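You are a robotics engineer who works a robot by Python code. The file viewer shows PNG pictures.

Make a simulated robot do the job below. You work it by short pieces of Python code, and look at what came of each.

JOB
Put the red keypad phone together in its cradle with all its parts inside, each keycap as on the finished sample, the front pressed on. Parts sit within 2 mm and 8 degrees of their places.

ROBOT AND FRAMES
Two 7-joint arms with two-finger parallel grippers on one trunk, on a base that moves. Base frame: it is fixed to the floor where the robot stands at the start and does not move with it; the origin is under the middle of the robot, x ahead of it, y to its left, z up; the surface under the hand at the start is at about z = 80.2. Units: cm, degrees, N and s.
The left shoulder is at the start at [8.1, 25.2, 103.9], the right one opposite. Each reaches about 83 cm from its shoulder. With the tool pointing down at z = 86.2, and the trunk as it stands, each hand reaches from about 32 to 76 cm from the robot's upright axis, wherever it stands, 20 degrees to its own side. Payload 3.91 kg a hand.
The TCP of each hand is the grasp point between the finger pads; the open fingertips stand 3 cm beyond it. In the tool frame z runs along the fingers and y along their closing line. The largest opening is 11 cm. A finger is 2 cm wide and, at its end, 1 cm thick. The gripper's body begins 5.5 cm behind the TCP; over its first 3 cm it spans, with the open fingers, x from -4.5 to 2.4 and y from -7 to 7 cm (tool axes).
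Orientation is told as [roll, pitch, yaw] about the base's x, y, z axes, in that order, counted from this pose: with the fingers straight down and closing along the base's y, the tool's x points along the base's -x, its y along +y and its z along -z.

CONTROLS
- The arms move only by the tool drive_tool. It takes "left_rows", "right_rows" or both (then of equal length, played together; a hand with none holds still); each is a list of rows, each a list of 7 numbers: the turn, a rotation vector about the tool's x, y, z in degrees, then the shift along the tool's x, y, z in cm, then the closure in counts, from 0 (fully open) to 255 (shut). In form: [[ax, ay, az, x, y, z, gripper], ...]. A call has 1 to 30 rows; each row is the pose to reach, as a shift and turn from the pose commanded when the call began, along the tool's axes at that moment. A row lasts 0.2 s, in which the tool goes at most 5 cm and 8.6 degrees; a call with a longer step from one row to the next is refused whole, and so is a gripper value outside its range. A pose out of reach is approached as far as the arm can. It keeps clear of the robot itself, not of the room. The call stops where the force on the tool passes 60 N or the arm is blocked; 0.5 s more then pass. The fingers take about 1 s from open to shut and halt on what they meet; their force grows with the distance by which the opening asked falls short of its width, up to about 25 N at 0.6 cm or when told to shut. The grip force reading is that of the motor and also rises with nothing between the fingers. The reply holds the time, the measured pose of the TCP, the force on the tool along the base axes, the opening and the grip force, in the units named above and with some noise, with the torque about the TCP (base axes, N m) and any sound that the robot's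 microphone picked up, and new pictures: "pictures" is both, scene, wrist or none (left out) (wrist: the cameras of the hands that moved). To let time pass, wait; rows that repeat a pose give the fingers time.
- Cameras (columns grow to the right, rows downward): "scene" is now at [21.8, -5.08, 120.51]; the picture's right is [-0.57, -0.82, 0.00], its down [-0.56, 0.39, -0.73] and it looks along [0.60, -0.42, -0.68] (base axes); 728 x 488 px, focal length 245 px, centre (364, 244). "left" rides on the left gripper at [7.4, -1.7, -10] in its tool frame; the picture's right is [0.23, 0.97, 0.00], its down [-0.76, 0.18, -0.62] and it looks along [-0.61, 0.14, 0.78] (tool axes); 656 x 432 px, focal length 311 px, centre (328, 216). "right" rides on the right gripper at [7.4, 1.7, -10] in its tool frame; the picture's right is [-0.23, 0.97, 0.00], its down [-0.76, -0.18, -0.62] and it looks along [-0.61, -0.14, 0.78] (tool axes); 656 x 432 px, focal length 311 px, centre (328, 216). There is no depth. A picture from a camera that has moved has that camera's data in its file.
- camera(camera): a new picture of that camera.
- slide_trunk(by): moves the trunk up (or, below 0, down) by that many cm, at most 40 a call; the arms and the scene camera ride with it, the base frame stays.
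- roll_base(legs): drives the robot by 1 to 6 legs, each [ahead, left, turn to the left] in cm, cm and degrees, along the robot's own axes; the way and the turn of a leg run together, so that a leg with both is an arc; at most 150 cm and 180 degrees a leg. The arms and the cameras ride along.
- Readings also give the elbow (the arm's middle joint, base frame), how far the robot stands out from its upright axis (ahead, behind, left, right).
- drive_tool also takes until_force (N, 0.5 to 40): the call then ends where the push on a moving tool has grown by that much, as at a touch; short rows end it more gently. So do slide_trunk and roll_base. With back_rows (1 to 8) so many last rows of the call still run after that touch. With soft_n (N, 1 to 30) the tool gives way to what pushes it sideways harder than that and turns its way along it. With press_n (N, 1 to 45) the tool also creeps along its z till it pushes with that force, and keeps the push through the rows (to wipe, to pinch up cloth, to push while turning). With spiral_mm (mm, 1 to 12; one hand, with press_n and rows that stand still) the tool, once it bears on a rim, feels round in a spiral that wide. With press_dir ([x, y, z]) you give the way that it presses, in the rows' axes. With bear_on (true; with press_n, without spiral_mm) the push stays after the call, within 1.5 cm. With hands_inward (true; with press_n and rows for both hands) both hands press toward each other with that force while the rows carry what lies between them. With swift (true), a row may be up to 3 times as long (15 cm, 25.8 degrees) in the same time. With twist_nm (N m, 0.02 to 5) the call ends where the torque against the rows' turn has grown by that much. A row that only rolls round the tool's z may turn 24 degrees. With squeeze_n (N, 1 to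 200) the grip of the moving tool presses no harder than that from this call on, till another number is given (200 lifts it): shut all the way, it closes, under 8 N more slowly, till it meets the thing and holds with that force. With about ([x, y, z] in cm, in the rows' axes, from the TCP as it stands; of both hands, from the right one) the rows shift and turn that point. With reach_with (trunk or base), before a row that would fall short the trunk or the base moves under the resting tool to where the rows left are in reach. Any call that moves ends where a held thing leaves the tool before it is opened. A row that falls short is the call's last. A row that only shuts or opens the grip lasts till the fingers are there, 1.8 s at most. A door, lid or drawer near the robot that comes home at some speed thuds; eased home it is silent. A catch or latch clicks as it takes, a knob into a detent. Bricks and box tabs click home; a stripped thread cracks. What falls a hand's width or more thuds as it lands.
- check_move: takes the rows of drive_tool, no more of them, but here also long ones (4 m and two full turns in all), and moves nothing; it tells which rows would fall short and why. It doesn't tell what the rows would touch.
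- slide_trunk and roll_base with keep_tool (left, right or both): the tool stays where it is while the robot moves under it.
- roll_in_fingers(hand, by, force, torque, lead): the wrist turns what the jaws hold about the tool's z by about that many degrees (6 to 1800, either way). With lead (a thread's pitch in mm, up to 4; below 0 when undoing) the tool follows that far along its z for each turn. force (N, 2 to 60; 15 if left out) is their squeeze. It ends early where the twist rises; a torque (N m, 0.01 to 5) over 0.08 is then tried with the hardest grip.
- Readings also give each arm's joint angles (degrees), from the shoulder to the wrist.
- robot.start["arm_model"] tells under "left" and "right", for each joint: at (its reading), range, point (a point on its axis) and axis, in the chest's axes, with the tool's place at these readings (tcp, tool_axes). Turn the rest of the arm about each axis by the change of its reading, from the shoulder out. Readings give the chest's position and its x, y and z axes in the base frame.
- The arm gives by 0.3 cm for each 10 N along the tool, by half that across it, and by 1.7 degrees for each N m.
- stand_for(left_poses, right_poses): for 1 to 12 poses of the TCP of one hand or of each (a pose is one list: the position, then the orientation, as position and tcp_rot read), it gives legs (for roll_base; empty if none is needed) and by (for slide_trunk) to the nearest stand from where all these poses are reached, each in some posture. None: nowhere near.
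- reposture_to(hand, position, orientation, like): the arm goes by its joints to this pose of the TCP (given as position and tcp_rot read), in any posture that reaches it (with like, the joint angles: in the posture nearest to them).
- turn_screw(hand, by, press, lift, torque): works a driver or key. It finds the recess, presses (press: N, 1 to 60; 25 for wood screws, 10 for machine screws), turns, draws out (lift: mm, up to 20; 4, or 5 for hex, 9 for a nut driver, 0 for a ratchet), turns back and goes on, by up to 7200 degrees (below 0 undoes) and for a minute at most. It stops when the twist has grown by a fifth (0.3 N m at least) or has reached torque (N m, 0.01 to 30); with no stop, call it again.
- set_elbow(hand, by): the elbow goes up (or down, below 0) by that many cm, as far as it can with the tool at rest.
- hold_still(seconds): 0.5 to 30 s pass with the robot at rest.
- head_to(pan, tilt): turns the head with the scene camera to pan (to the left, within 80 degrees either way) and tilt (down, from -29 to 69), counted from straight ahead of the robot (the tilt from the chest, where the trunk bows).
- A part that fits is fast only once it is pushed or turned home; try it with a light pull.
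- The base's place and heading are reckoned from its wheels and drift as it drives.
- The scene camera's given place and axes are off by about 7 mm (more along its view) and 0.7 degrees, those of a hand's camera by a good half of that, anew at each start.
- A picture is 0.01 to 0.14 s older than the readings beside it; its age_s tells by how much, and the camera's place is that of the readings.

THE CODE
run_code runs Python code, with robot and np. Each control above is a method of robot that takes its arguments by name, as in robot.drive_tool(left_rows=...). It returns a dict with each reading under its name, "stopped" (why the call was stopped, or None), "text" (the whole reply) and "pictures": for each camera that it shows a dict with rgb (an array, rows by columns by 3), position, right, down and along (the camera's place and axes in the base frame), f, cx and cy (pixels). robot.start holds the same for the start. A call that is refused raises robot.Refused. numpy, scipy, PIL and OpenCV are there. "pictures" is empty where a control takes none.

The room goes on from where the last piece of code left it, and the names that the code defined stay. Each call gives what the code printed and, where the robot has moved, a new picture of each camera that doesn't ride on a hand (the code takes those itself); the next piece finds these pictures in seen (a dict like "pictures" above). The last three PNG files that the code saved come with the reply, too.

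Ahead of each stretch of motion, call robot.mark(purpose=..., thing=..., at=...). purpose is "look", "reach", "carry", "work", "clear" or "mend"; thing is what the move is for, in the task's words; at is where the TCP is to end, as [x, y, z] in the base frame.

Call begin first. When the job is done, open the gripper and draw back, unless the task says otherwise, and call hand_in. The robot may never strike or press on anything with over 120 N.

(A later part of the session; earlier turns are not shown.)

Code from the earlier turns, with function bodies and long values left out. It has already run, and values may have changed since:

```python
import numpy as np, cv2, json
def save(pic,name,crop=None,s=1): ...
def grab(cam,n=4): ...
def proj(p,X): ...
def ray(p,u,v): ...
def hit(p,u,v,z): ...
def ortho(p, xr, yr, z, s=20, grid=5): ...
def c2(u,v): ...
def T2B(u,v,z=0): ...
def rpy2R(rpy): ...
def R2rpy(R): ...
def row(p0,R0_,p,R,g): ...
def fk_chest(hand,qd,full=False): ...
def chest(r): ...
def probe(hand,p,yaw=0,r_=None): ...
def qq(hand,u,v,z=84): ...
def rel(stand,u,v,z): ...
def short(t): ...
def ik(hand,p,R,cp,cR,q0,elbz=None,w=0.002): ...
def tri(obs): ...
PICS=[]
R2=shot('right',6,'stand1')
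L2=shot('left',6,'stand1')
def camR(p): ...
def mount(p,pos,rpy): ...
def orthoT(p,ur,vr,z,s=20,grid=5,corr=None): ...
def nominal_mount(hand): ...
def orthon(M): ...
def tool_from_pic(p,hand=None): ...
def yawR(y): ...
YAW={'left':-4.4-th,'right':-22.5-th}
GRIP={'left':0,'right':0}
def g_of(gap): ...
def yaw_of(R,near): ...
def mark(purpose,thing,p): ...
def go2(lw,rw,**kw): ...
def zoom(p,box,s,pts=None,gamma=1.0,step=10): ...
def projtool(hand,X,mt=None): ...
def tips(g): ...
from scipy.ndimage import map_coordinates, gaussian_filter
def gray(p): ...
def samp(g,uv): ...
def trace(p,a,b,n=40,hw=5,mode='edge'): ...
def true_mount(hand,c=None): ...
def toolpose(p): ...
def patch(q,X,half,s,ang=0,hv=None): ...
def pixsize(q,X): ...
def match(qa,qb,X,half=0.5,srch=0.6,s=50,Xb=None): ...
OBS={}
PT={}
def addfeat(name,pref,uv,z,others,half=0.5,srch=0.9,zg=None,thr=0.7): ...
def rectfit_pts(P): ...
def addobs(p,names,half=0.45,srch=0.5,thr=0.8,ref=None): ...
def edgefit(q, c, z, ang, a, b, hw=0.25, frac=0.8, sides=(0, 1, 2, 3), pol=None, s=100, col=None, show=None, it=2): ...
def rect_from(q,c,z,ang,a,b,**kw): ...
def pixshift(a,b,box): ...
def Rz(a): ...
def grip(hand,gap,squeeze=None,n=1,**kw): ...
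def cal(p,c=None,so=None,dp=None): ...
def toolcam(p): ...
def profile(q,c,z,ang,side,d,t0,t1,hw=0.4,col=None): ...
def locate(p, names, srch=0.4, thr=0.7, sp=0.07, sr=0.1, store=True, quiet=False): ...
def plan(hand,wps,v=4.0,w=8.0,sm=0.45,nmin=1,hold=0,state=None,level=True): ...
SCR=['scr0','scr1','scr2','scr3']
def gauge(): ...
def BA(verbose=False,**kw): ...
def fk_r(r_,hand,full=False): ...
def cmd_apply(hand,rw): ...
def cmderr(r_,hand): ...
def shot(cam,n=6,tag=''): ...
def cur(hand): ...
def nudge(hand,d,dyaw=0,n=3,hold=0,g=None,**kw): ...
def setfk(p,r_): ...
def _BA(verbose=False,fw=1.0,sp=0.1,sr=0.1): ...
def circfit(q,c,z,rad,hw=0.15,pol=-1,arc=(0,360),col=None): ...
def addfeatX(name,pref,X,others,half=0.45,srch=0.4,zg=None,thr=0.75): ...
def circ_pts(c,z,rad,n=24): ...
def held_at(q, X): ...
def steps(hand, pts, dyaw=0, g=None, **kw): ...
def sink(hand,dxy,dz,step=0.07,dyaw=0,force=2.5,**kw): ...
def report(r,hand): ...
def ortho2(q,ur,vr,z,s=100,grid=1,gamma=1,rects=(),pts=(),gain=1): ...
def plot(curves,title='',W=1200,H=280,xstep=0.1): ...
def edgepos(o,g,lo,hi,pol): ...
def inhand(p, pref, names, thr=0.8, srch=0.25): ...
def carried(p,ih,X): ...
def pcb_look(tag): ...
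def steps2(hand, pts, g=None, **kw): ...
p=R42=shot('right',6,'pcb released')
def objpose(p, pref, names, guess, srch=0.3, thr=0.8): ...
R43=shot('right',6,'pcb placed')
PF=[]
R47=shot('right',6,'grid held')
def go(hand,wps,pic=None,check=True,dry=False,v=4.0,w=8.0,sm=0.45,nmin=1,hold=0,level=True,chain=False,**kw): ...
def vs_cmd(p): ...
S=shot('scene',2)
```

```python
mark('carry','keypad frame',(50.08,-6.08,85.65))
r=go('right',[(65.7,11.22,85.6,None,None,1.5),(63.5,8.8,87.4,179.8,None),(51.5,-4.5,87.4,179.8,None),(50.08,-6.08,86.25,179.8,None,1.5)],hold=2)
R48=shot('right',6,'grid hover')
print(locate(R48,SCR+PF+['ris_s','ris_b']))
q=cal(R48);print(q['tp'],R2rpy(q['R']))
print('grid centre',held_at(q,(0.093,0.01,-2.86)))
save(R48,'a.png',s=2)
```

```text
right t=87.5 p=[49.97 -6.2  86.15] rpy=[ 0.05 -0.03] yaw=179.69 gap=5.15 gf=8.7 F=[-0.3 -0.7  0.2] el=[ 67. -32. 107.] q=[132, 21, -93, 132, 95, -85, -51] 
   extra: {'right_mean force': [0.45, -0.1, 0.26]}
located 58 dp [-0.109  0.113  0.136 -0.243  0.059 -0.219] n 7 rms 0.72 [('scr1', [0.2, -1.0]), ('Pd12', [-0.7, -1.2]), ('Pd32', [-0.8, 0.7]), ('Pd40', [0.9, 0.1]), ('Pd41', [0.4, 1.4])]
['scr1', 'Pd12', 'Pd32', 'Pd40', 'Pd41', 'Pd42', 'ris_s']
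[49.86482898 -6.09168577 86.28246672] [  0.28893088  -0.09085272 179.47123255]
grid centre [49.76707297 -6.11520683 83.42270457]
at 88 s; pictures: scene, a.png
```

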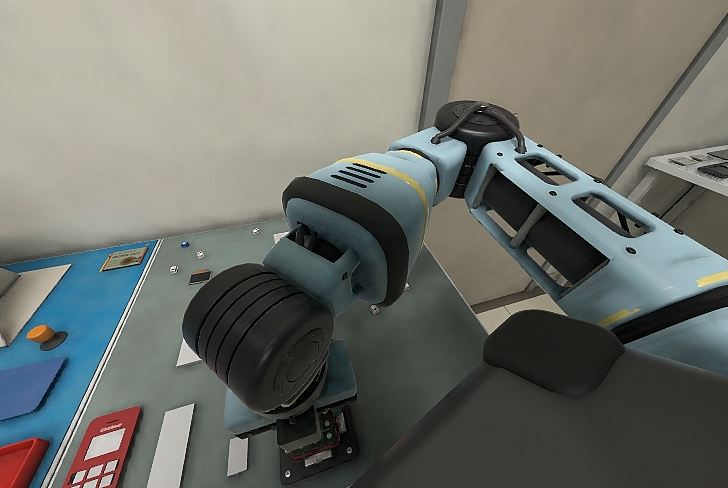

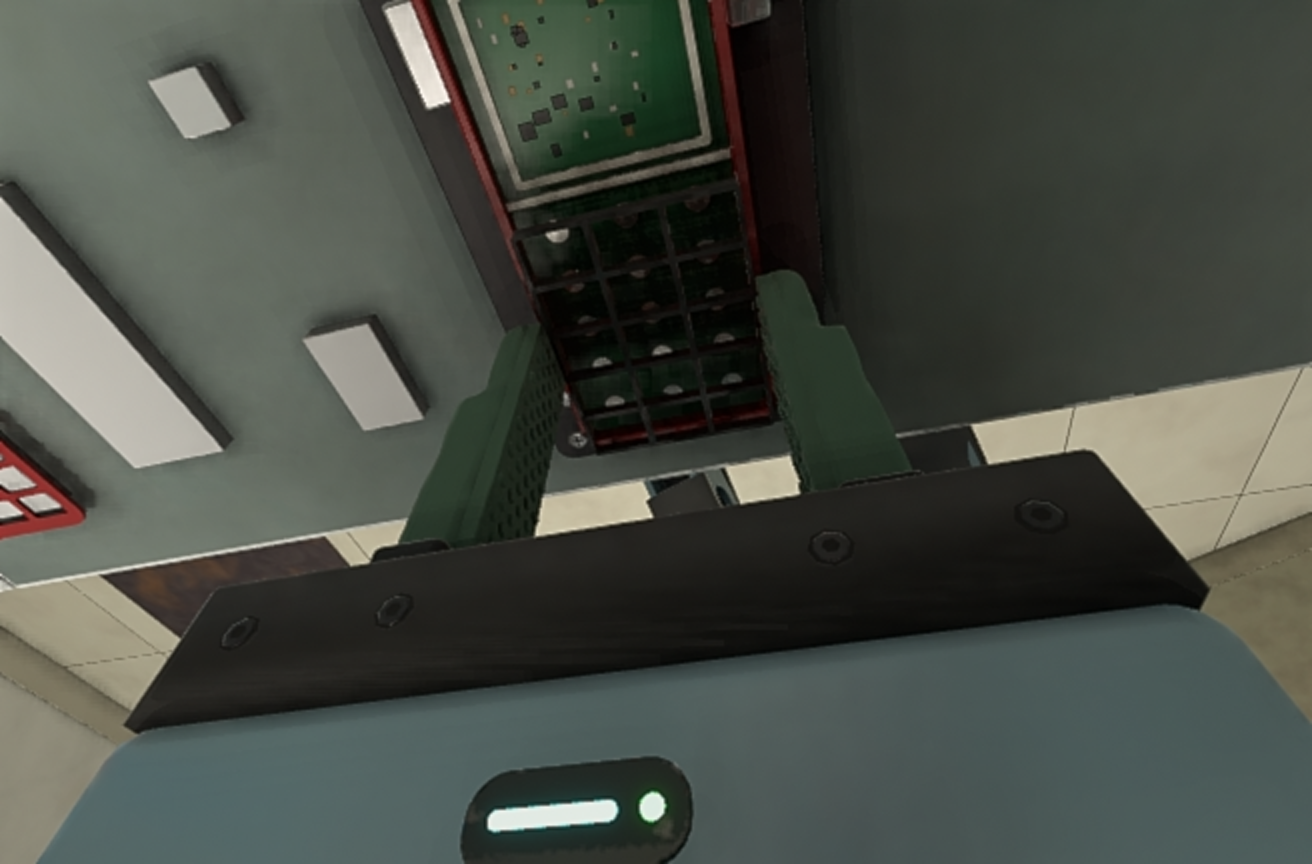

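```python
for n in list(OBS):
    OBS[n].pop(R48['id'],None)
print({n:(PT[n].round(2).tolist(),sorted(OBS[n])) for n in PF+SCR+['ris_s','ris_b','ris_d']})
q=cal(R43)
save(ortho2(q,(45,60),(-10,-2),82.24,s=70,gamma=.7),'a.png')
q=cal(R42)
save(ortho2(q,(45,60),(-10,-2),82.24,s=70,gamma=.7),'b.png')
print(R42['id'],R43['id'],cal(R42)['tp'],cal(R43)['tp'])
```

```text
{'Ppcb_sq': ([57.11, -7.84, 82.42], [51, 52, 53]), 'Pd00': ([52.71, -4.36, 82.24], [51, 52]), 'Pd01': ([52.69, -6.08, 82.24], [51, 52]), 'Pd02': ([52.67, -7.77, 82.24], [51, 52, 53]), 'Pd10': ([51.38, -4.34, 82.24], [51, 52]), 'Pd11': ([51.36, -6.06, 82.24], [51, 52]), 'Pd12': ([51.34, -7.77, 82.24], [51, 52]), 'Pd20': ([50.06, -4.32, 82.24], [51, 52]), 'Pd21': ([50.05, -6.04, 82.24], [51, 52]), 'Pd22': ([50.03, -7.77, 82.24], [51, 52]), 'Pd30': ([48.74, -4.31, 82.24], [51, 52]), 'Pd31': ([48.72, -6.03, 82.24], [51, 52]), 'Pd32': ([48.72, -7.75, 82.24], [51, 52]), 'Pd40': ([47.43, -4.31, 82.24], [51, 52]), 'Pd41': ([47.4, -6.03, 82.24], [51, 52]), 'Pd42': ([47.39, -7.75, 82.24], [51, 52]), 'Ppc1': ([55.14, -4.97, 82.26], [51, 52, 53]), 'scr0': ([45.45, -9.79, 81.07], [0, 6, 24]), 'scr1': ([45.45, -2.4, 81.07], [0, 6, 18, 19, 20, 21, 22, 23, 24, 34, 35, 36, 38, 39, 40, 41, 42, 43, 44, 46, 47, 48, 49, 50, 51, 52]), 'scr2': ([59.67, -2.46, 81.08], [0, 6, 18, 19, 20, 21, 22, 23, 24, 28, 29, 30, 31, 32, 33, 38, 39, 40, 41, 42, 43, 44, 46, 47, 48, 49, 50, 51, 52]), 'scr3': ([59.66, -9.86, 81.09], [0, 6, 17, 18, 19, 20, 21, 22, 23, 24, 28, 29, 30, 31, 32, 33]), 'ris_s': ([56.94, 3.33, 80.84], [0, 17, 28, 29, 30, 31, 32, 33, 35, 38, 39, 40, 41, 42, 43, 44, 46, 47, 48, 49, 50, 51, 52]), 'ris_b': ([49.03, 3.4, 80.84], [0, 6]), 'ris_d': ([64.52, 3.31, 80.85], [0, 6, 17, 53, 54, 55])}
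51 52 [52.91187644 -6.08134418 85.60724165] [53.31883125 -5.53376315 88.67035131]
at 88 s; pictures: a.png, b.png
```

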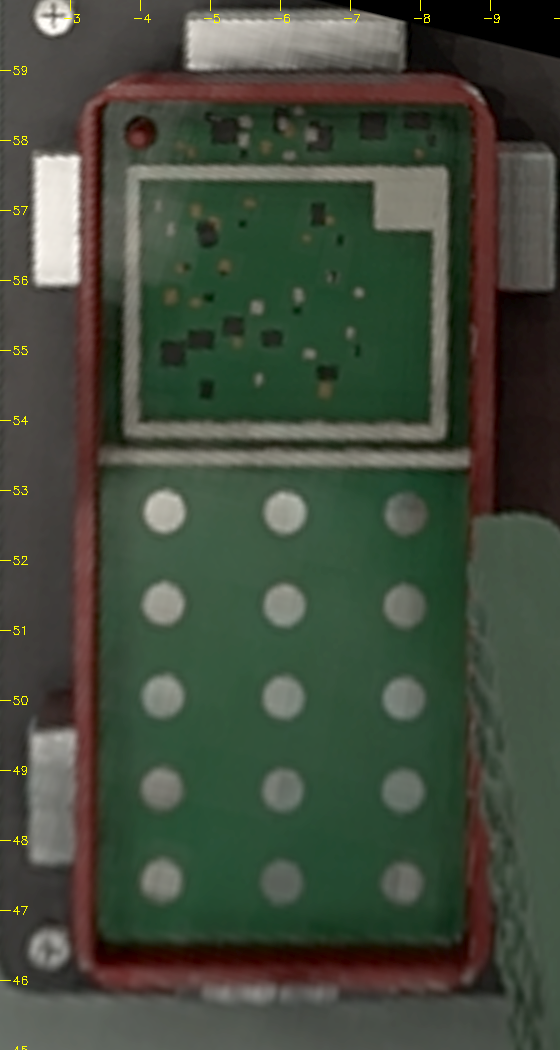

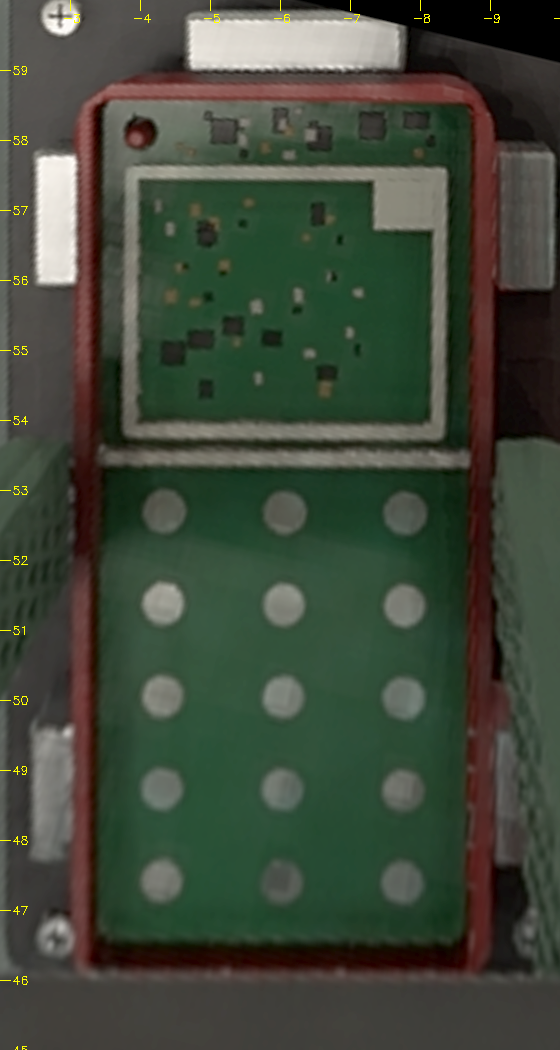

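```python
addfeatX('Pc2',R42,(54.7,-6.6,82.26),[R43],0.5,0.3,82.26)
addfeatX('Pc3',R42,(56.7,-4.9,82.26),[R43],0.5,0.3,82.26)
addfeatX('Pc4',R42,(55.7,-6.3,82.26),[R43],0.6,0.3,82.26)
addfeatX('Pfl',R42,(53.8,-3.95,82.42),[R43],0.35,0.3,82.42)
addfeatX('Pfr',R42,(53.8,-8.2,82.42),[R43],0.35,0.3,82.42)
PF2=['Ppcb_sq','Ppc1','Pc2','Pc3','Pc4','Pfl','Pfr']
print(locate(R48,SCR+PF2+['ris_s','ris_b']))
q=cal(R48);print(q['tp'],R2rpy(q['R']))
gc=held_at(q,(0.093,0.01,-2.86));print('grid centre',gc)
# check the frame in the hand
t=toolcam(R48);t0=toolcam(R47)
a=ortho2(t0,(-4,4),(-3.5,3.5),-2.86,s=80,gamma=.6,rects=[(0.093,0.01,0,3.365,2.585)])
b=ortho2(t,(-4,4),(-3.5,3.5),-2.86,s=80,gamma=.5,gain=1.5,rects=[(0.093,0.01,0,3.365,2.585)])
save(np.hstack([a,b]),'a.png')
save(ortho2(q,(45,58),(-10,-2),82.64,s=80,gamma=.6,rects=[(52.55,-6.107,-0.2,6.045,2.64)]),'b.png')
```

```text
Pc2 [54.7  -6.6  82.26] [(52, 0.98, [-0.01, -0.0])]
Pc3 [56.7  -4.9  82.26] [(52, 0.79, [-0.01, -0.01])]
Pc4 [55.7  -6.3  82.26] [(52, 0.95, [-0.01, -0.01])]
Pfl [53.8  -3.95 82.42] [(52, 0.97, [-0.01, -0.01])]
Pfr [53.8  -8.2  82.42] [(52, 0.97, [-0.03, -0.02])]
located 58 dp [-0.071  0.085  0.037  0.044  0.04  -0.019] n 5 rms 0.20 []
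['scr1', 'Pc2', 'Pfl', 'Pfr', 'ris_s']
[49.90252377 -6.12023647 86.18347367] [  0.00156872  -0.07369199 179.67074355]
grid centre [49.80578909 -6.12975904 83.32359593]
at 88 s; pictures: a.png, b.png
```

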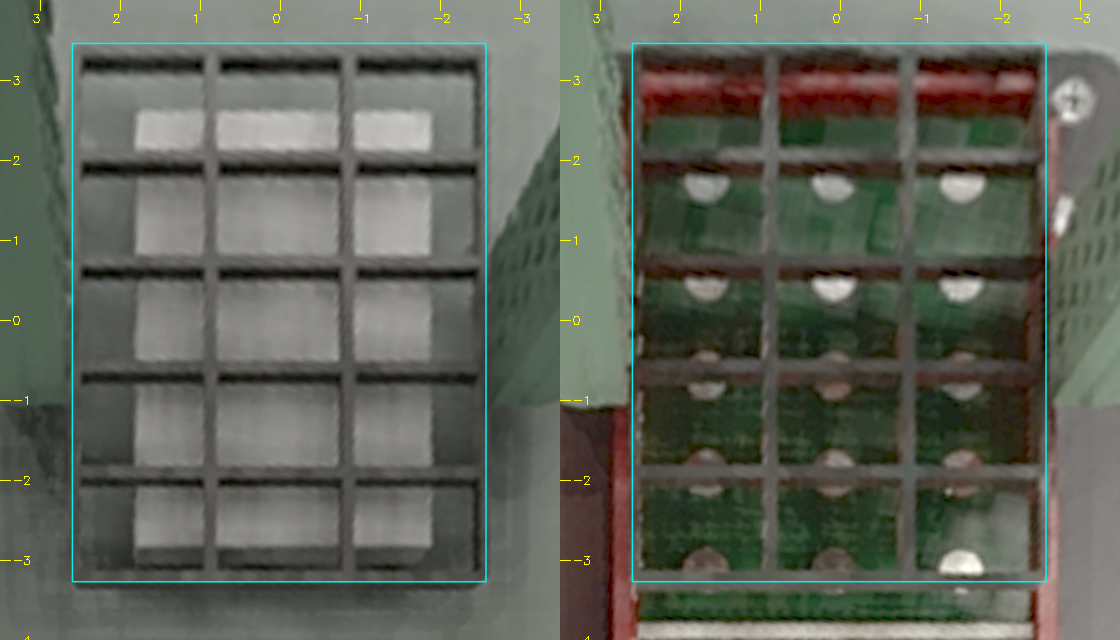

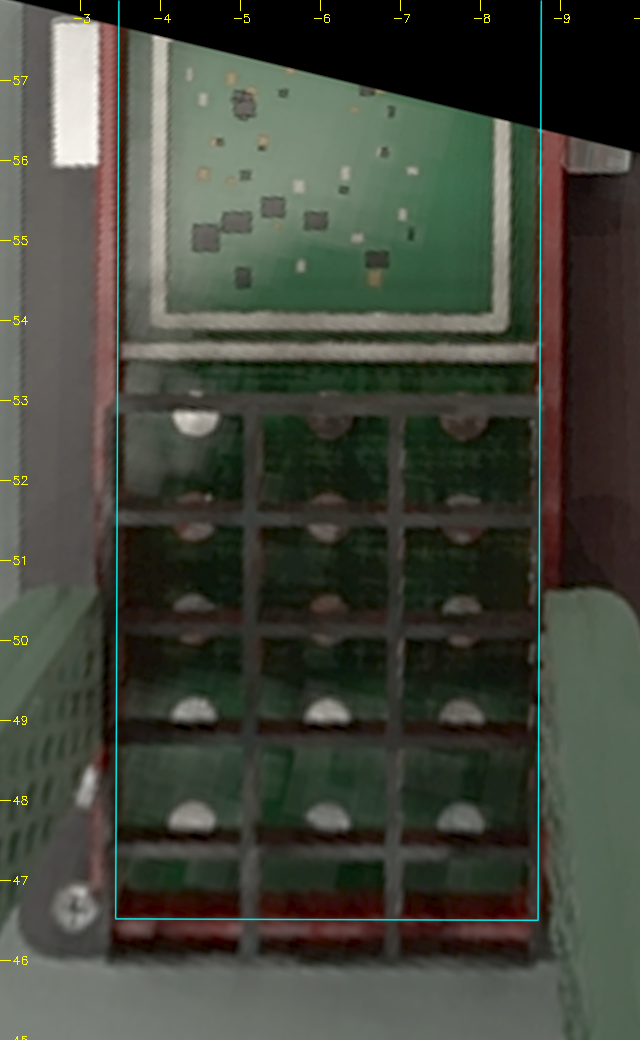

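```python
steps2('right',[(0.09,0.02,-0.15,0.05),(0.16,0.03,-0.3,0.1),(0.16,0.03,-0.3,0.1)])
R49=shot('right',6,'grid low')
print(locate(R49,SCR+PF2+['ris_s','ris_b']))
q=cal(R49);print(q['tp'],R2rpy(q['R']))
gc=held_at(q,(0.093,0.01,-2.86));print('grid centre',gc)
save(ortho2(q,(45,58),(-10,-2),82.64,s=80,gamma=.6,rects=[(52.55,-6.107,-0.2,6.045,2.64)]),'b.png')
```

```text
right t=88.3 p=[49.98 -6.11 85.88] rpy=[ 0.11 -0.08] yaw=179.69 gap=5.15 gf=8.9 F=[ 0.1 -0.3 -0.4] el=[ 67. -32. 107.] q=[131, 21, -94, 132, 95, -85, -51] 
   fk moved [ 0.007  0.095 -0.269] [-0.06  0.04 -0.  ] asked [ 0.16  0.03 -0.3   0.1 ]
located 59 dp [-0.056  0.094  0.034  0.07  -0.027 -0.009] n 5 rms 0.25 [('Pfl', [0.7, 0.1])]
['scr1', 'Pc2', 'Pfl', 'Pfr', 'ris_s']
[49.92503416 -6.01516234 85.91128306] [  0.03723658  -0.04892665 179.67902833]
grid centre [49.82952702 -6.0264862  83.05137062]
at 88 s; pictures: scene, b.png
```

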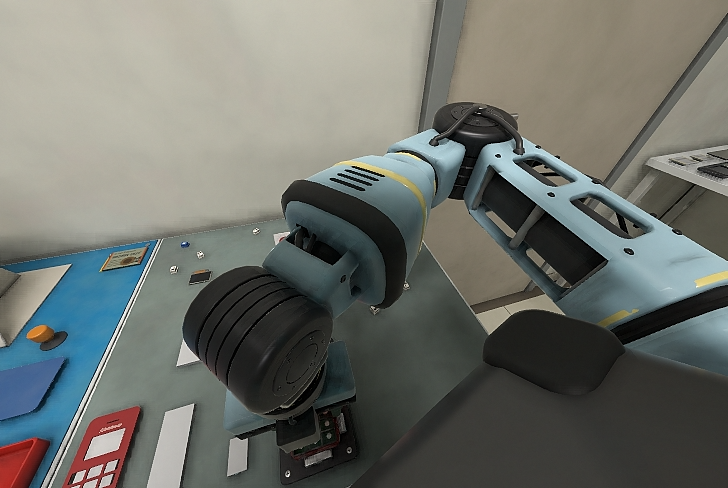

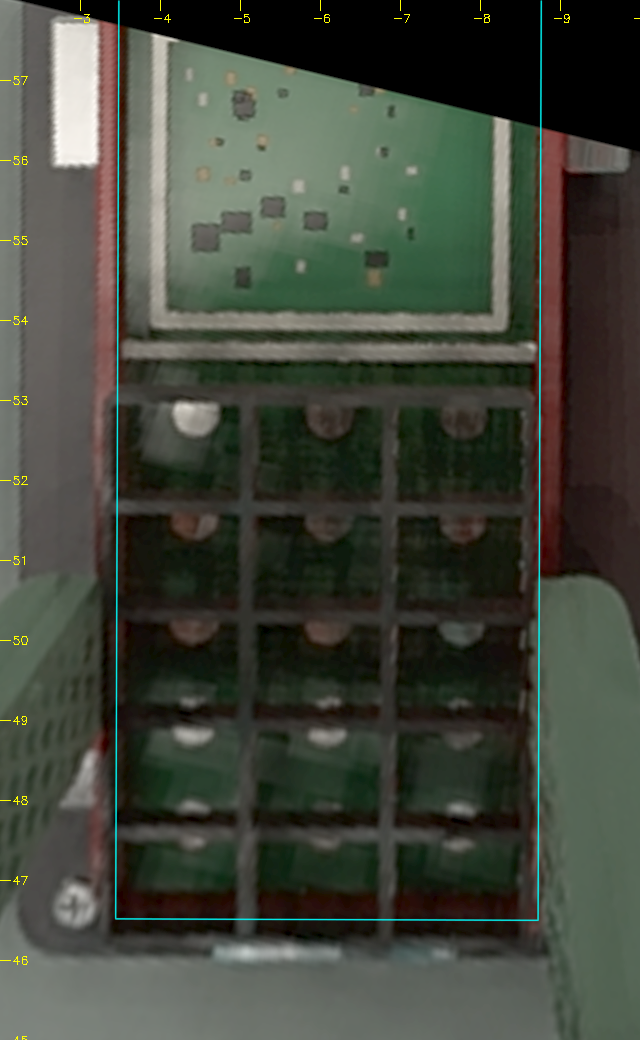

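```python
steps2('right',[(0.11,-0.05,-0.05,0.0),(0.11,-0.05,-0.07,0.0)])
R50=shot('right',6,'grid low2')
print(locate(R50,SCR+PF2+['ris_s','ris_b']))
q=cal(R50);print(q['tp'],R2rpy(q['R']))
gc=held_at(q,(0.093,0.01,-2.86));print('grid centre',gc)
```

```text
right t=88.8 p=[50.21 -6.18 85.9 ] rpy=[ 0.04 -0.09] yaw=179.59 gap=5.15 gf=8.9 F=[-0.1  0.4 -0.1] el=[ 67. -32. 107.] q=[131, 21, -94, 132, 95, -85, -51] 
   fk moved [ 0.23  -0.072  0.023] [ 0.07  0.02 -0.09] asked [ 0.11 -0.05 -0.07  0.  ]
located 60 dp [-0.091  0.099 -0.002  0.056 -0.024  0.032] n 5 rms 0.19 []
['scr1', 'Pc2', 'Pfl', 'Pfr', 'ris_s']
[50.12056254 -6.08248319 85.89744289] [ -0.01465318  -0.06828597 179.62569097]
grid centre [50.02409552 -6.09112173 83.03755329]
at 89 s; pictures: scene
```

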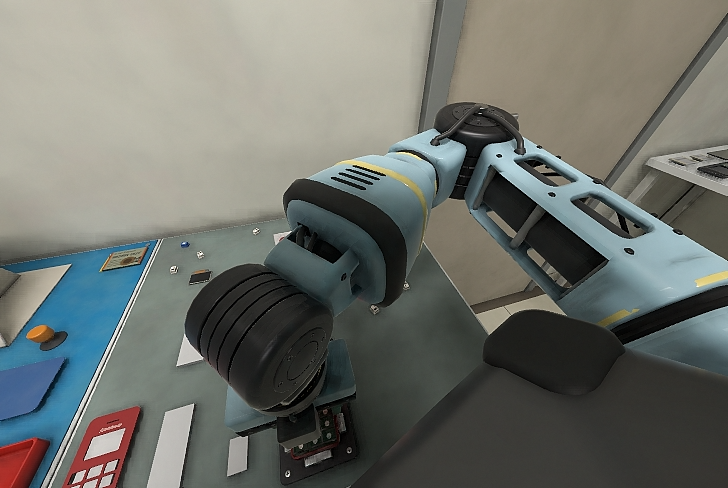

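```python
sink('right',(-0.01,0),0.42,step=0.07,force=2.0)
R51=shot('right',6,'grid in')
print(locate(R51,SCR+PF2+['ris_s','ris_b']))
q=cal(R51);print(q['tp'],R2rpy(q['R']))
gc=held_at(q,(0.093,0.01,-2.86));print('grid centre',gc)
t=toolcam(R51)
b=ortho2(t,(-4,4),(-3.5,3.5),-2.86,s=80,gamma=.5,gain=1.5,rects=[(0.093,0.01,0,3.365,2.585)])
save(b,'a.png')
save(ortho2(q,(45,58),(-10,-2),82.64,s=80,gamma=.6,rects=[(52.55,-6.107,-0.2,6.045,2.64)]),'b.png')
```

```text
right t=90.4 p=[50.15 -6.15 85.67] rpy=[-0.03 -0.06] yaw=179.71 gap=5.15 gf=8.8 F=[0.4 0.6 0.3] el=[ 67. -32. 107.] q=[131, 21, -94, 132, 94, -85, -51] stopped in row 5 (right hand): the force on the tool changed by as much as was asked; the commanded pose now l
   fk moved [-0.066  0.03  -0.231] 0.12 asked [-0.01  0.   -0.42] 0
located 61 dp [-0.024  0.077 -0.005  0.037 -0.035 -0.056] n 5 rms 0.19 []
['scr1', 'Pc2', 'Pfl', 'Pfr', 'ris_s']
[50.12120091 -6.07426381 85.66291287] [ -0.06309461  -0.02324053 179.65575639]
grid centre [50.02700137 -6.08054849 82.80294155]
at 90 s; pictures: scene, a.png, b.png
```

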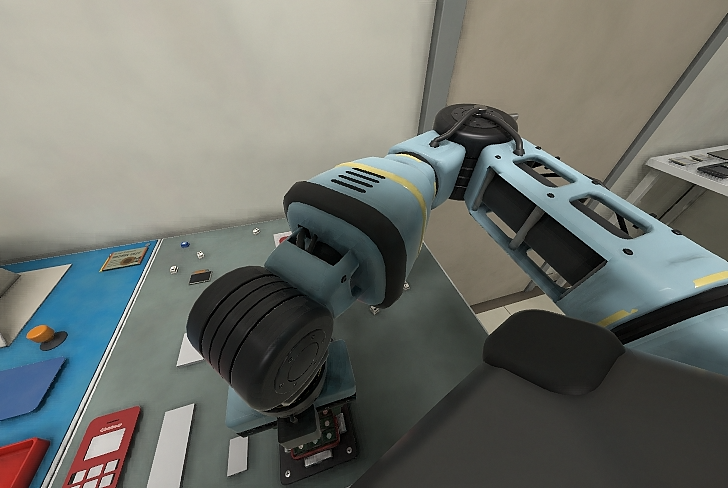

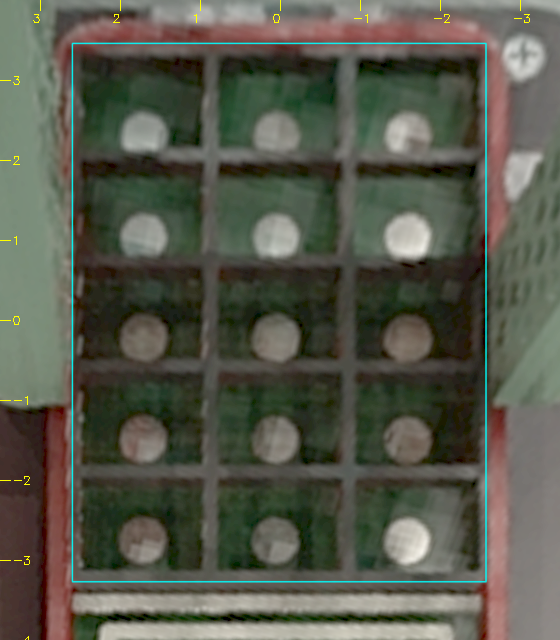

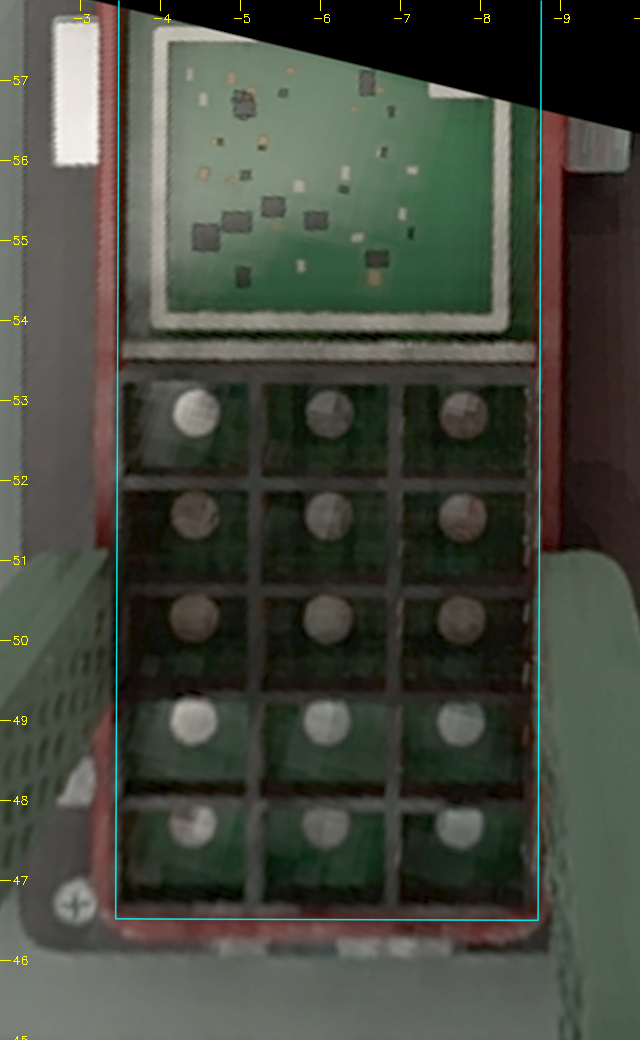

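```python
mark('clear','keypad frame',(50.1,-6.08,85.7))
steps('right',[(0,0,0.03,5.9)])
R52=shot('right',8,'grid released')
print(locate(R52,SCR+PF2+['ris_s','ris_b']))
q=cal(R52);print(q['tp'],R2rpy(q['R']))
save(np.hstack([ortho2(q,(45,58),(-10,-2),82.51,s=80,gamma=.55,gain=1.3,rects=[(50.02,-6.08,-0.3,3.365,2.585)]),ortho2(q,(45,58),(-10,-2),82.51,s=80,gamma=.55,gain=1.3)]),'b.png')
save(R52,'a.png',s=2)
```

```text
right t=91.5 p=[50.15 -6.15 85.67] rpy=[-0.03 -0.06] yaw=179.71 gap=5.91 gf=0.1 F=[ 1.2 -0.6  0.5] el=[ 67. -32. 107.] q=[131, 21, -94, 132, 94, -85, -51] 
   fk moved [0. 0. 0.] 0.0 asked [0.   0.   0.03 5.9 ] 0
located 62 dp [-0.025  0.061  0.     0.076 -0.049 -0.087] n 5 rms 0.18 []
['scr1', 'Pc2', 'Pfl', 'Pfr', 'ris_s']
[50.12046523 -6.09022944 85.66877975] [ -0.10277746  -0.00928318 179.62476334]
at 92 s; pictures: scene, b.png, a.png
```

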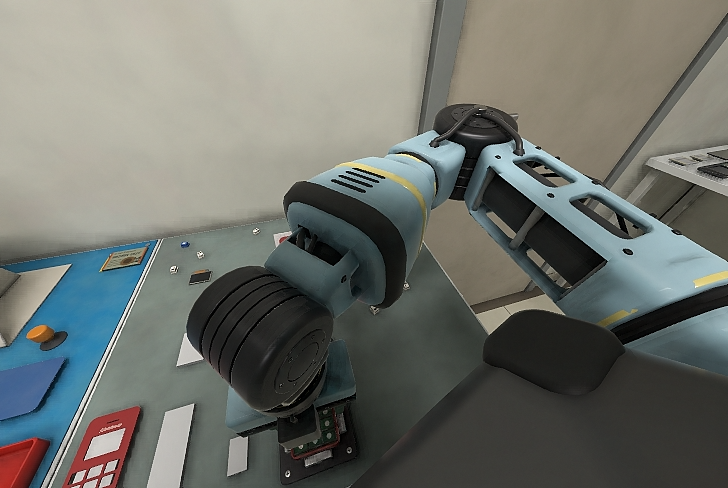

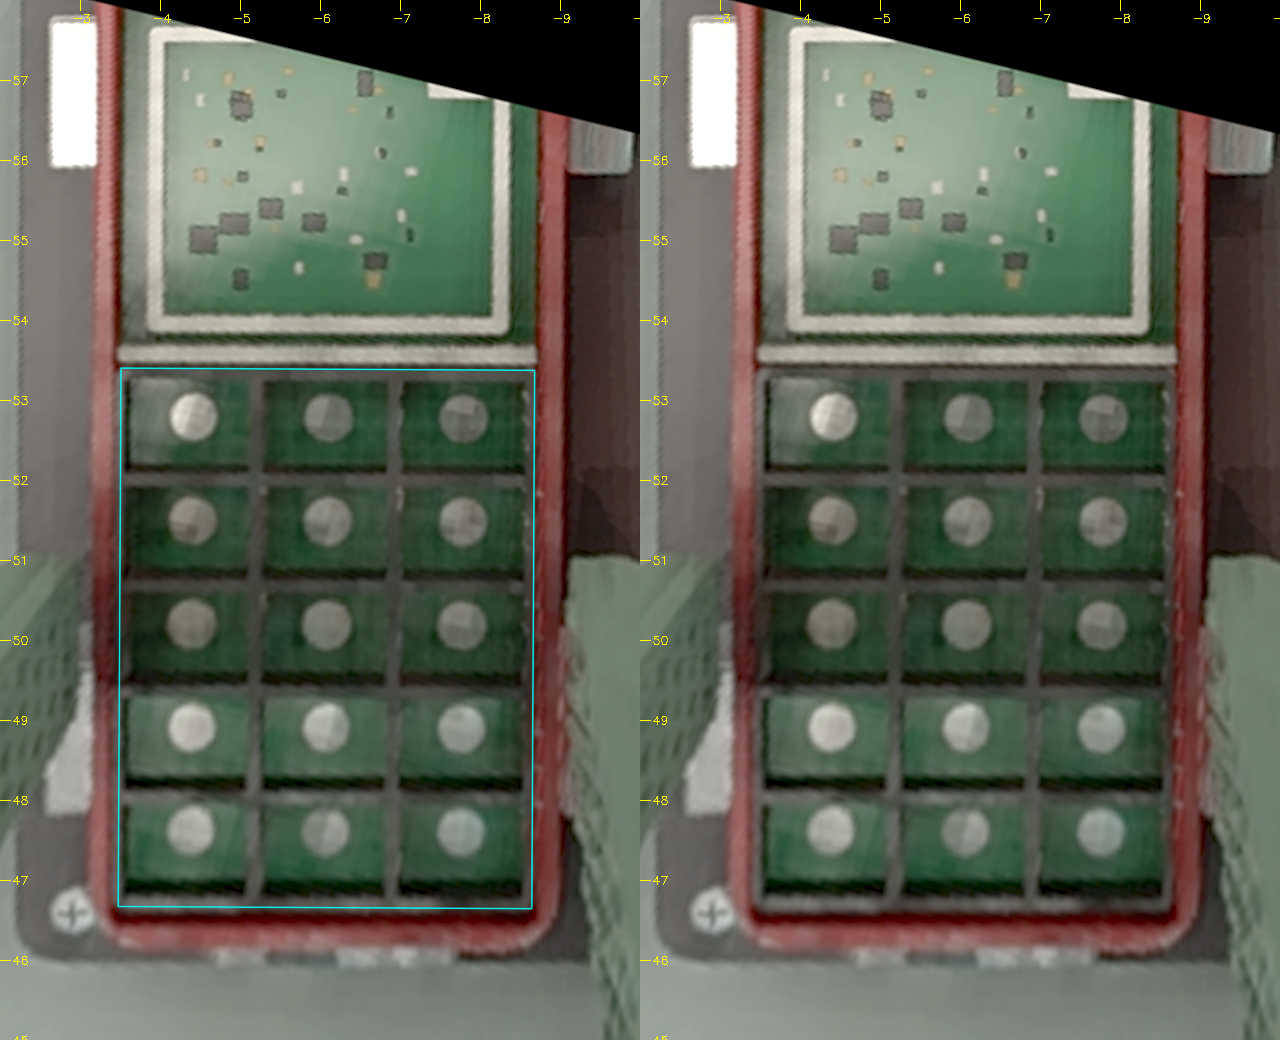

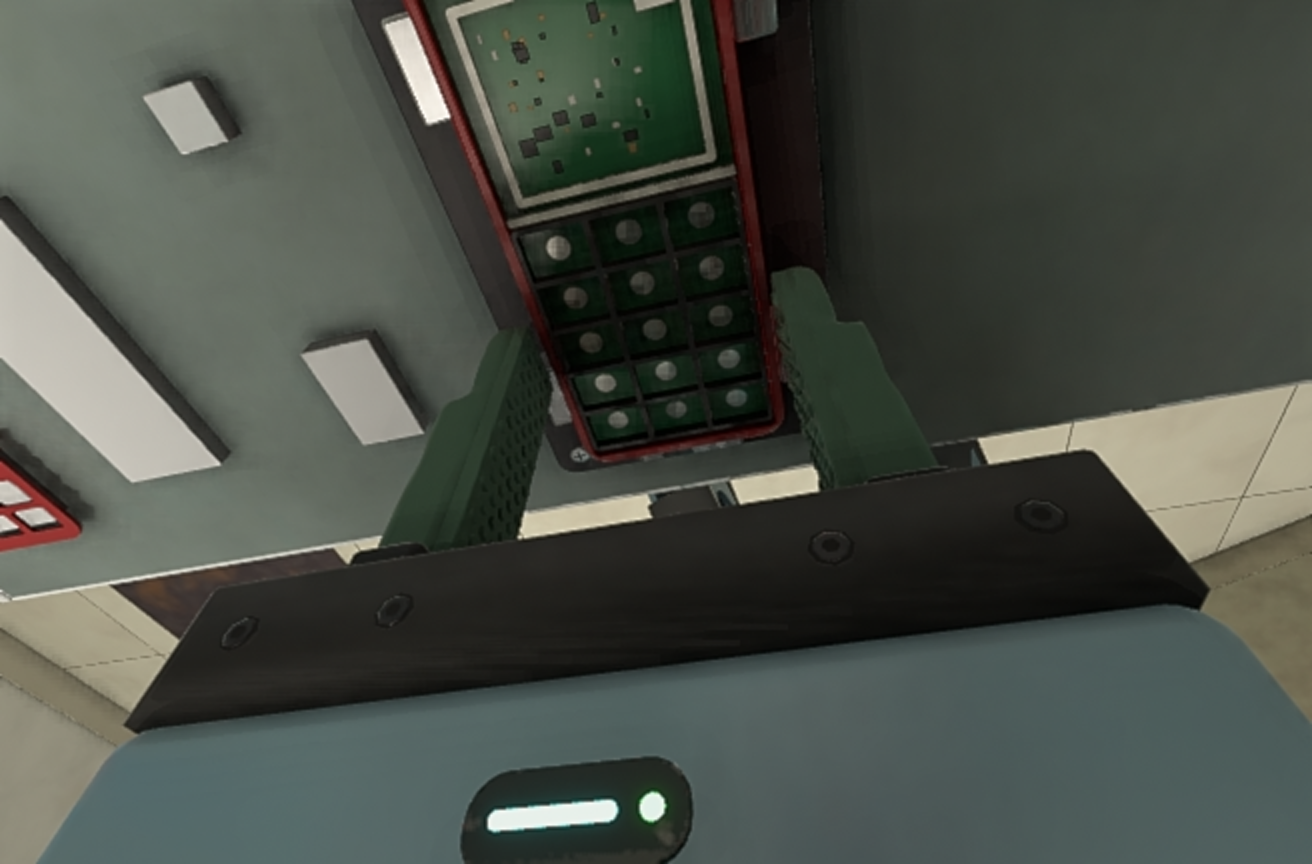

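```python
q=cal(R52)
g=gaussian_filter(R52['rgb'].astype(float)@np.array([1,-0.8,0.6]),0.5)
def prof_line(q,g,P0,d,o,w,z):
    # average across w
    d=np.array(d,float);n=np.array([-d[1],d[0]])
    P=np.array(P0)[None,None]+o[None,:,None]*d+w[:,None,None]*n
    return samp(g,proj(q,np.concatenate([P,np.full(P.shape[:2]+(1,),z)],-1))).mean(0)
o=np.arange(-0.25,0.25,0.005)
for i in range(6):
    row_=[]
    for v in(-4.36,-6.08,-7.8):
        u=50.02+(2.5-i)*1.322
        pr=(prof_line(q,g,(u,v+0.5),(1,0),o,np.linspace(-.15,.15,7),82.51)+prof_line(q,g,(u,v-0.5),(1,0),o,np.linspace(-.15,.15,7),82.51))
        m=np.clip(pr-(pr.max()+np.median(pr))/2,0,None);row_.append(round(u+(m@o)/m.sum(),3))
    print('wall',i,row_)
for j in(1,2):
    row_=[]
    for i in range(5):
        u=50.02+(2-i)*1.322;v=-6.08+(1.5-j)*1.72
        pr=prof_line(q,g,(u,v),(0,1),o,np.linspace(-.35,.35,9),82.51)
        m=np.clip(pr-(pr.max()+np.median(pr))/2,0,None);row_.append(round(v+(m@o)/m.sum(),3))
    print('col wall',j,row_)
save(R2,'a.png',s=2); save(L2,'b.png',s=2)
print(cal(R2)['tp'],R2rpy(cal(R2)['R']))
```

```text
wall 0 [np.float64(53.534), np.float64(53.529), np.float64(53.522)]
wall 1 [np.float64(52.008), np.float64(52.002), np.float64(51.993)]
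wall 2 [np.float64(50.686), np.float64(50.676), np.float64(50.672)]
wall 3 [np.float64(49.308), np.float64(49.236), np.float64(49.344)]
wall 4 [np.float64(48.011), np.float64(48.025), np.float64(48.012)]
wall 5 [np.float64(46.66), np.float64(46.532), np.float64(46.583)]
col wall 1 [np.float64(-5.211), np.float64(-5.21), np.float64(-5.193), np.float64(-5.179), np.float64(-5.172)]
col wall 2 [np.float64(-6.936), np.float64(-6.936), np.float64(-6.943), np.float64(-6.916), np.float64(-6.917)]
[ 68.06381902 -21.30545966 103.09958165] [-0.14819489  0.17009108  0.39631546]
at 92 s; pictures: a.png, b.png
```

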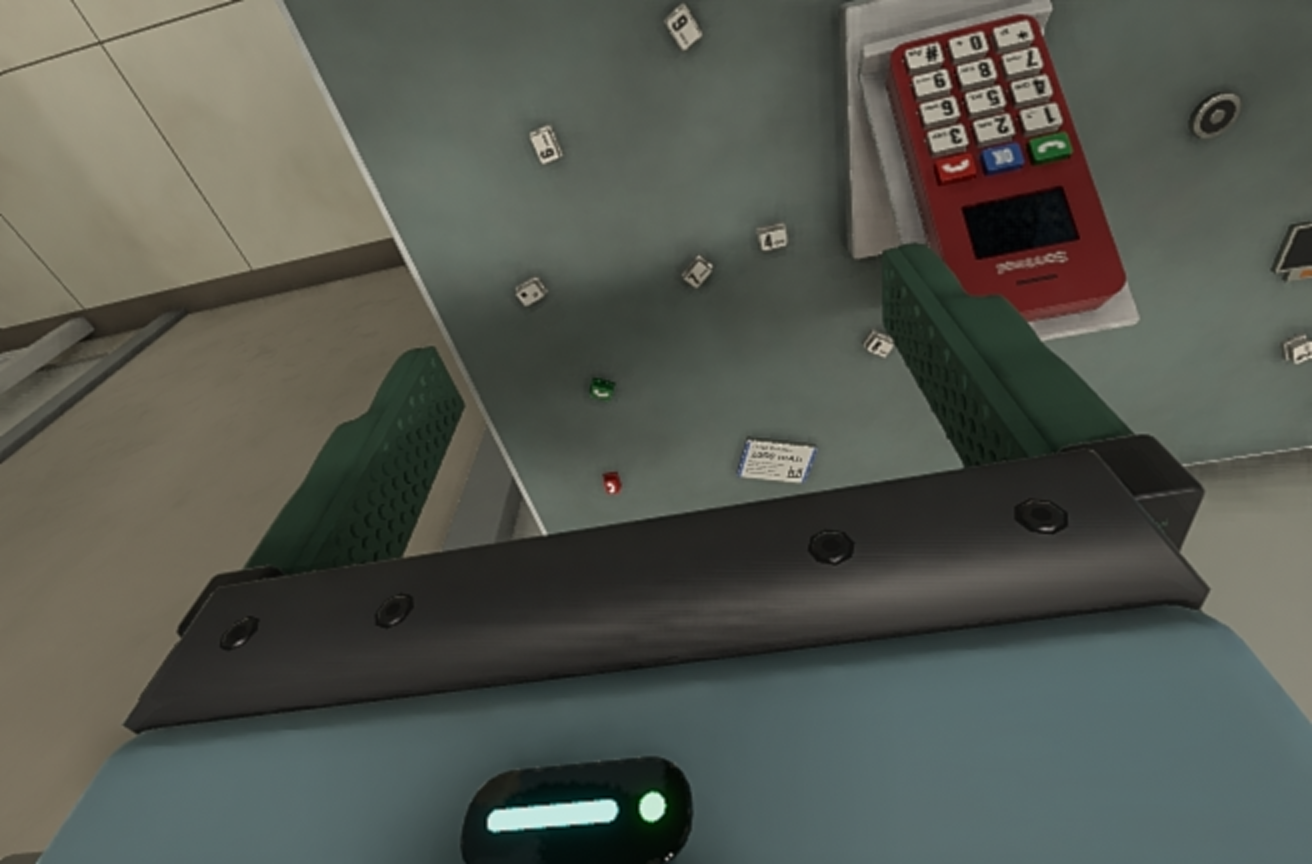

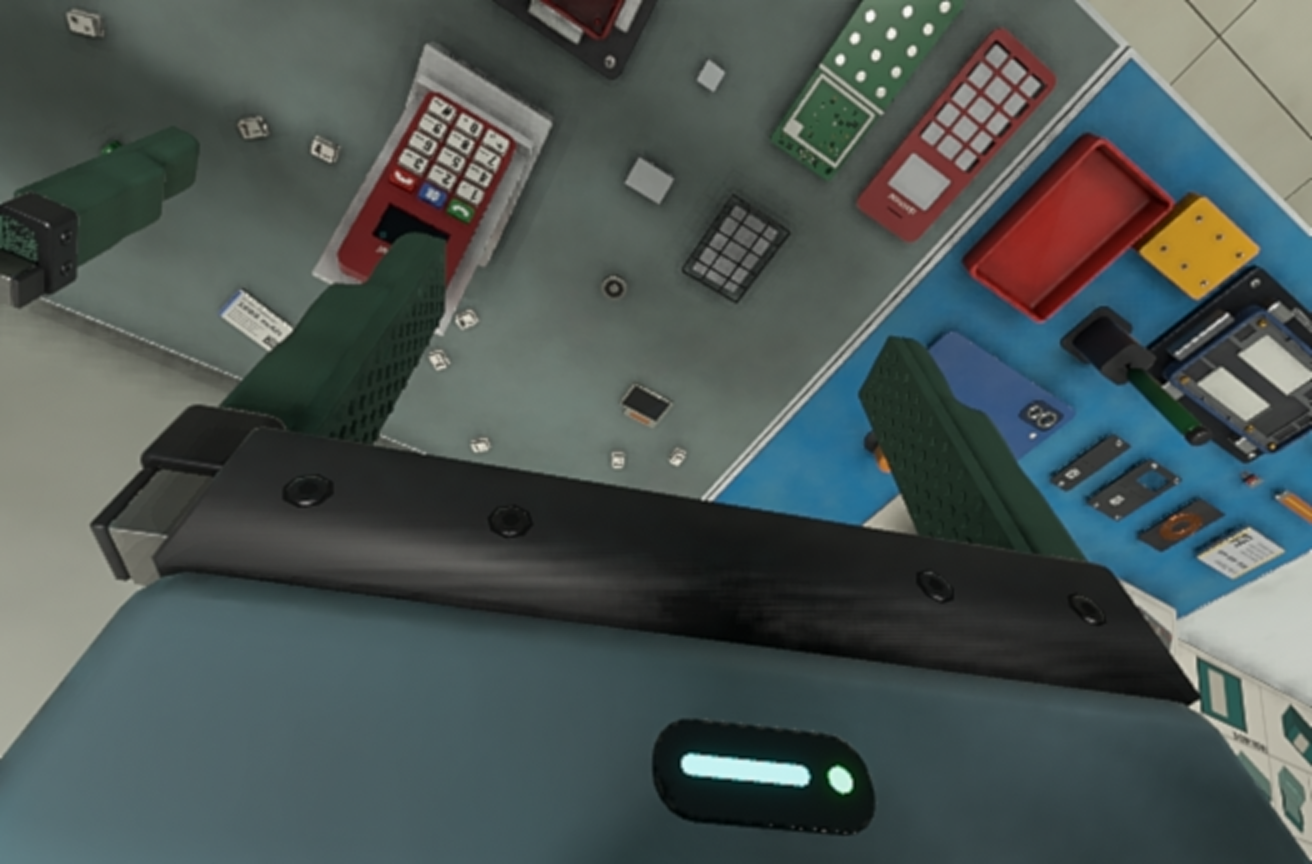

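```python
GC=np.array([50.018,-6.061]);GA=-0.33
def CELL(i,j): return GC+(Rz(GA)@np.array([(2-i)*1.322,(1-j)*1.725,0]))[:2]
KEYS={'a9':(63.69,-19.27),'a6':(66.98,-26.9),'a4':(74.32,-16.45),'a7':(75.27,-20.81),'ast':(74.3,-30.3),'green':(81.95,-28.34),'red':(90,-29.88),'b1':(82,-11),'b2':(81,-3.3),'b3':(85.8,-3.9),'b4':(93.3,2.4),'b5':(88,14),'b6':(84.7,18.6),'blue':(92.8,18.7),'a0':(47.55,-32)}
def views(X,z=81.02,minid=0):
    out=[]
    for p in PICS[minid:]:
        if p['cam']=='scene': continue
        try: q=cal(p)
        except Exception as e: continue
        Y=np.r_[X[:2],z];d=Y-q['position']
        if d@q['along']<=0: continue
        uv=proj(q,Y)
        lim=(295-(uv[0]-110)*0.16) if p['cam']=='right' else (215+(uv[0]-130)*0.15)
        if 8<uv[0]<648 and 8<uv[1]<lim: out.append((round(float(np.linalg.norm(d)),1),p['id'],uv.round().tolist()))
    return sorted(out)
for k,X in KEYS.items(): print(k,views(X)[:6])
```

```text
a9 [(23.7, 17, [311.0, 131.0]), (33.0, 1, [341.0, 14.0]), (41.7, 0, [241.0, 197.0]), (47.6, 6, [299.0, 176.0])]
a6 [(22.8, 17, [414.0, 57.0]), (34.4, 1, [272.0, 73.0]), (46.6, 0, [195.0, 223.0]), (50.1, 6, [248.0, 187.0])]
a4 [(35.8, 1, [386.0, 121.0]), (47.2, 0, [282.0, 252.0]), (50.1, 2, [155.0, 78.0]), (54.1, 6, [308.0, 231.0])]
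a7 [(36.1, 1, [348.0, 137.0]), (49.1, 0, [255.0, 260.0]), (51.9, 2, [118.0, 66.0]), (54.7, 6, [283.0, 232.0])]
ast [(37.3, 1, [266.0, 146.0]), (52.4, 0, [194.0, 261.0]), (55.2, 6, [227.0, 220.0]), (55.5, 2, [33.0, 12.0])]
green [(20.9, 8, [54.0, 133.0]), (21.0, 9, [55.0, 132.0]), (24.5, 4, [130.0, 104.0]), (24.9, 11, [17.0, 188.0]), (24.9, 12, [16.0, 189.0]), (24.9, 13, [18.0, 188.0])]
red [(22.7, 8, [167.0, 244.0]), (22.8, 9, [168.0, 242.0]), (26.3, 4, [207.0, 202.0]), (26.9, 11, [127.0, 276.0]), (26.9, 12, [127.0, 277.0]), (26.9, 13, [128.0, 276.0])]
b1 [(14.9, 15, [165.0, 68.0]), (14.9, 16, [170.0, 71.0]), (15.8, 14, [185.0, 63.0]), (40.2, 1, [439.0, 171.0]), (52.8, 2, [181.0, 144.0]), (68.6, 7, [40.0, 174.0])]
b2 [(42.0, 1, [507.0, 151.0]), (51.6, 2, [232.0, 163.0]), (65.8, 7, [93.0, 193.0])]
b3 [(13.3, 15, [372.0, 46.0]), (13.4, 16, [375.0, 46.0]), (14.5, 14, [377.0, 41.0]), (44.3, 1, [497.0, 186.0]), (54.4, 2, [218.0, 183.0])]
b4 [(17.8, 15, [586.0, 118.0]), (17.9, 16, [590.0, 116.0]), (18.8, 14, [578.0, 108.0]), (51.3, 1, [540.0, 223.0]), (59.5, 2, [238.0, 228.0])]
b5 [(58.3, 2, [307.0, 234.0])]
b6 [(57.9, 2, [338.0, 232.0])]
blue []
a0 [(43.2, 0, [69.0, 82.0]), (43.6, 6, [204.0, 42.0])]
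at 92 s; pictures: none, as the robot has not moved
```

```python
def keyview(p,X,z=81.02,h=1.5,s=100,gamma=.8,ang=0,gain=1,rects=()):
    q=cal(p) if 'cam' in p else p
    o=(np.arange(int(2*h*s))+.5)/s-h
    U,V=np.meshgrid(-o,-o,indexing='ij');P=np.stack([U,V,0*U],-1)@Rz(ang).T+np.r_[X[:2],z]
    uv=proj(q,P).astype(np.float32)
    im=cv2.remap(q['rgb'],uv[...,0]-.5,uv[...,1]-.5,cv2.INTER_CUBIC)
    im=np.ascontiguousarray((255*np.clip(gain*im/255.,0,1)**gamma).astype(np.uint8))
    for (cu,cv_,an,a,b,zz,col) in rects:
        Pq=[Rz(-ang)@(hit(q,*proj(q,Rz(an)@np.array([i*a,j*b,0])+[cu,cv_,zz]),z)-np.r_[X[:2],z]) for i,j in((1,1),(1,-1),(-1,-1),(-1,1))]
        px=lambda Y:(int(round(((h-Y[1])*s-.5)*16)),int(round(((h-Y[0])*s-.5)*16)))
        for k in range(4): cv2.line(im,px(Pq[k]),px(Pq[(k+1)%4]),col,1,cv2.LINE_AA,4)
    return im
L=[('a9',17),('a6',17),('a4',1),('a7',1),('ast',1),('green',8),('red',8),('b1',15),('b2',1),('b3',15),('b4',15),('a0',0)]
ims=[]
for k,i in L:
    im=keyview(PICS[i],KEYS[k]);cv2.putText(im,k,(5,15),0,0.6,(255,255,0),1);ims.append(im)
save(np.vstack([np.hstack(ims[i:i+4]) for i in(0,4,8)]),'a.png')
```

```text
at 92 s; pictures: a.png
```

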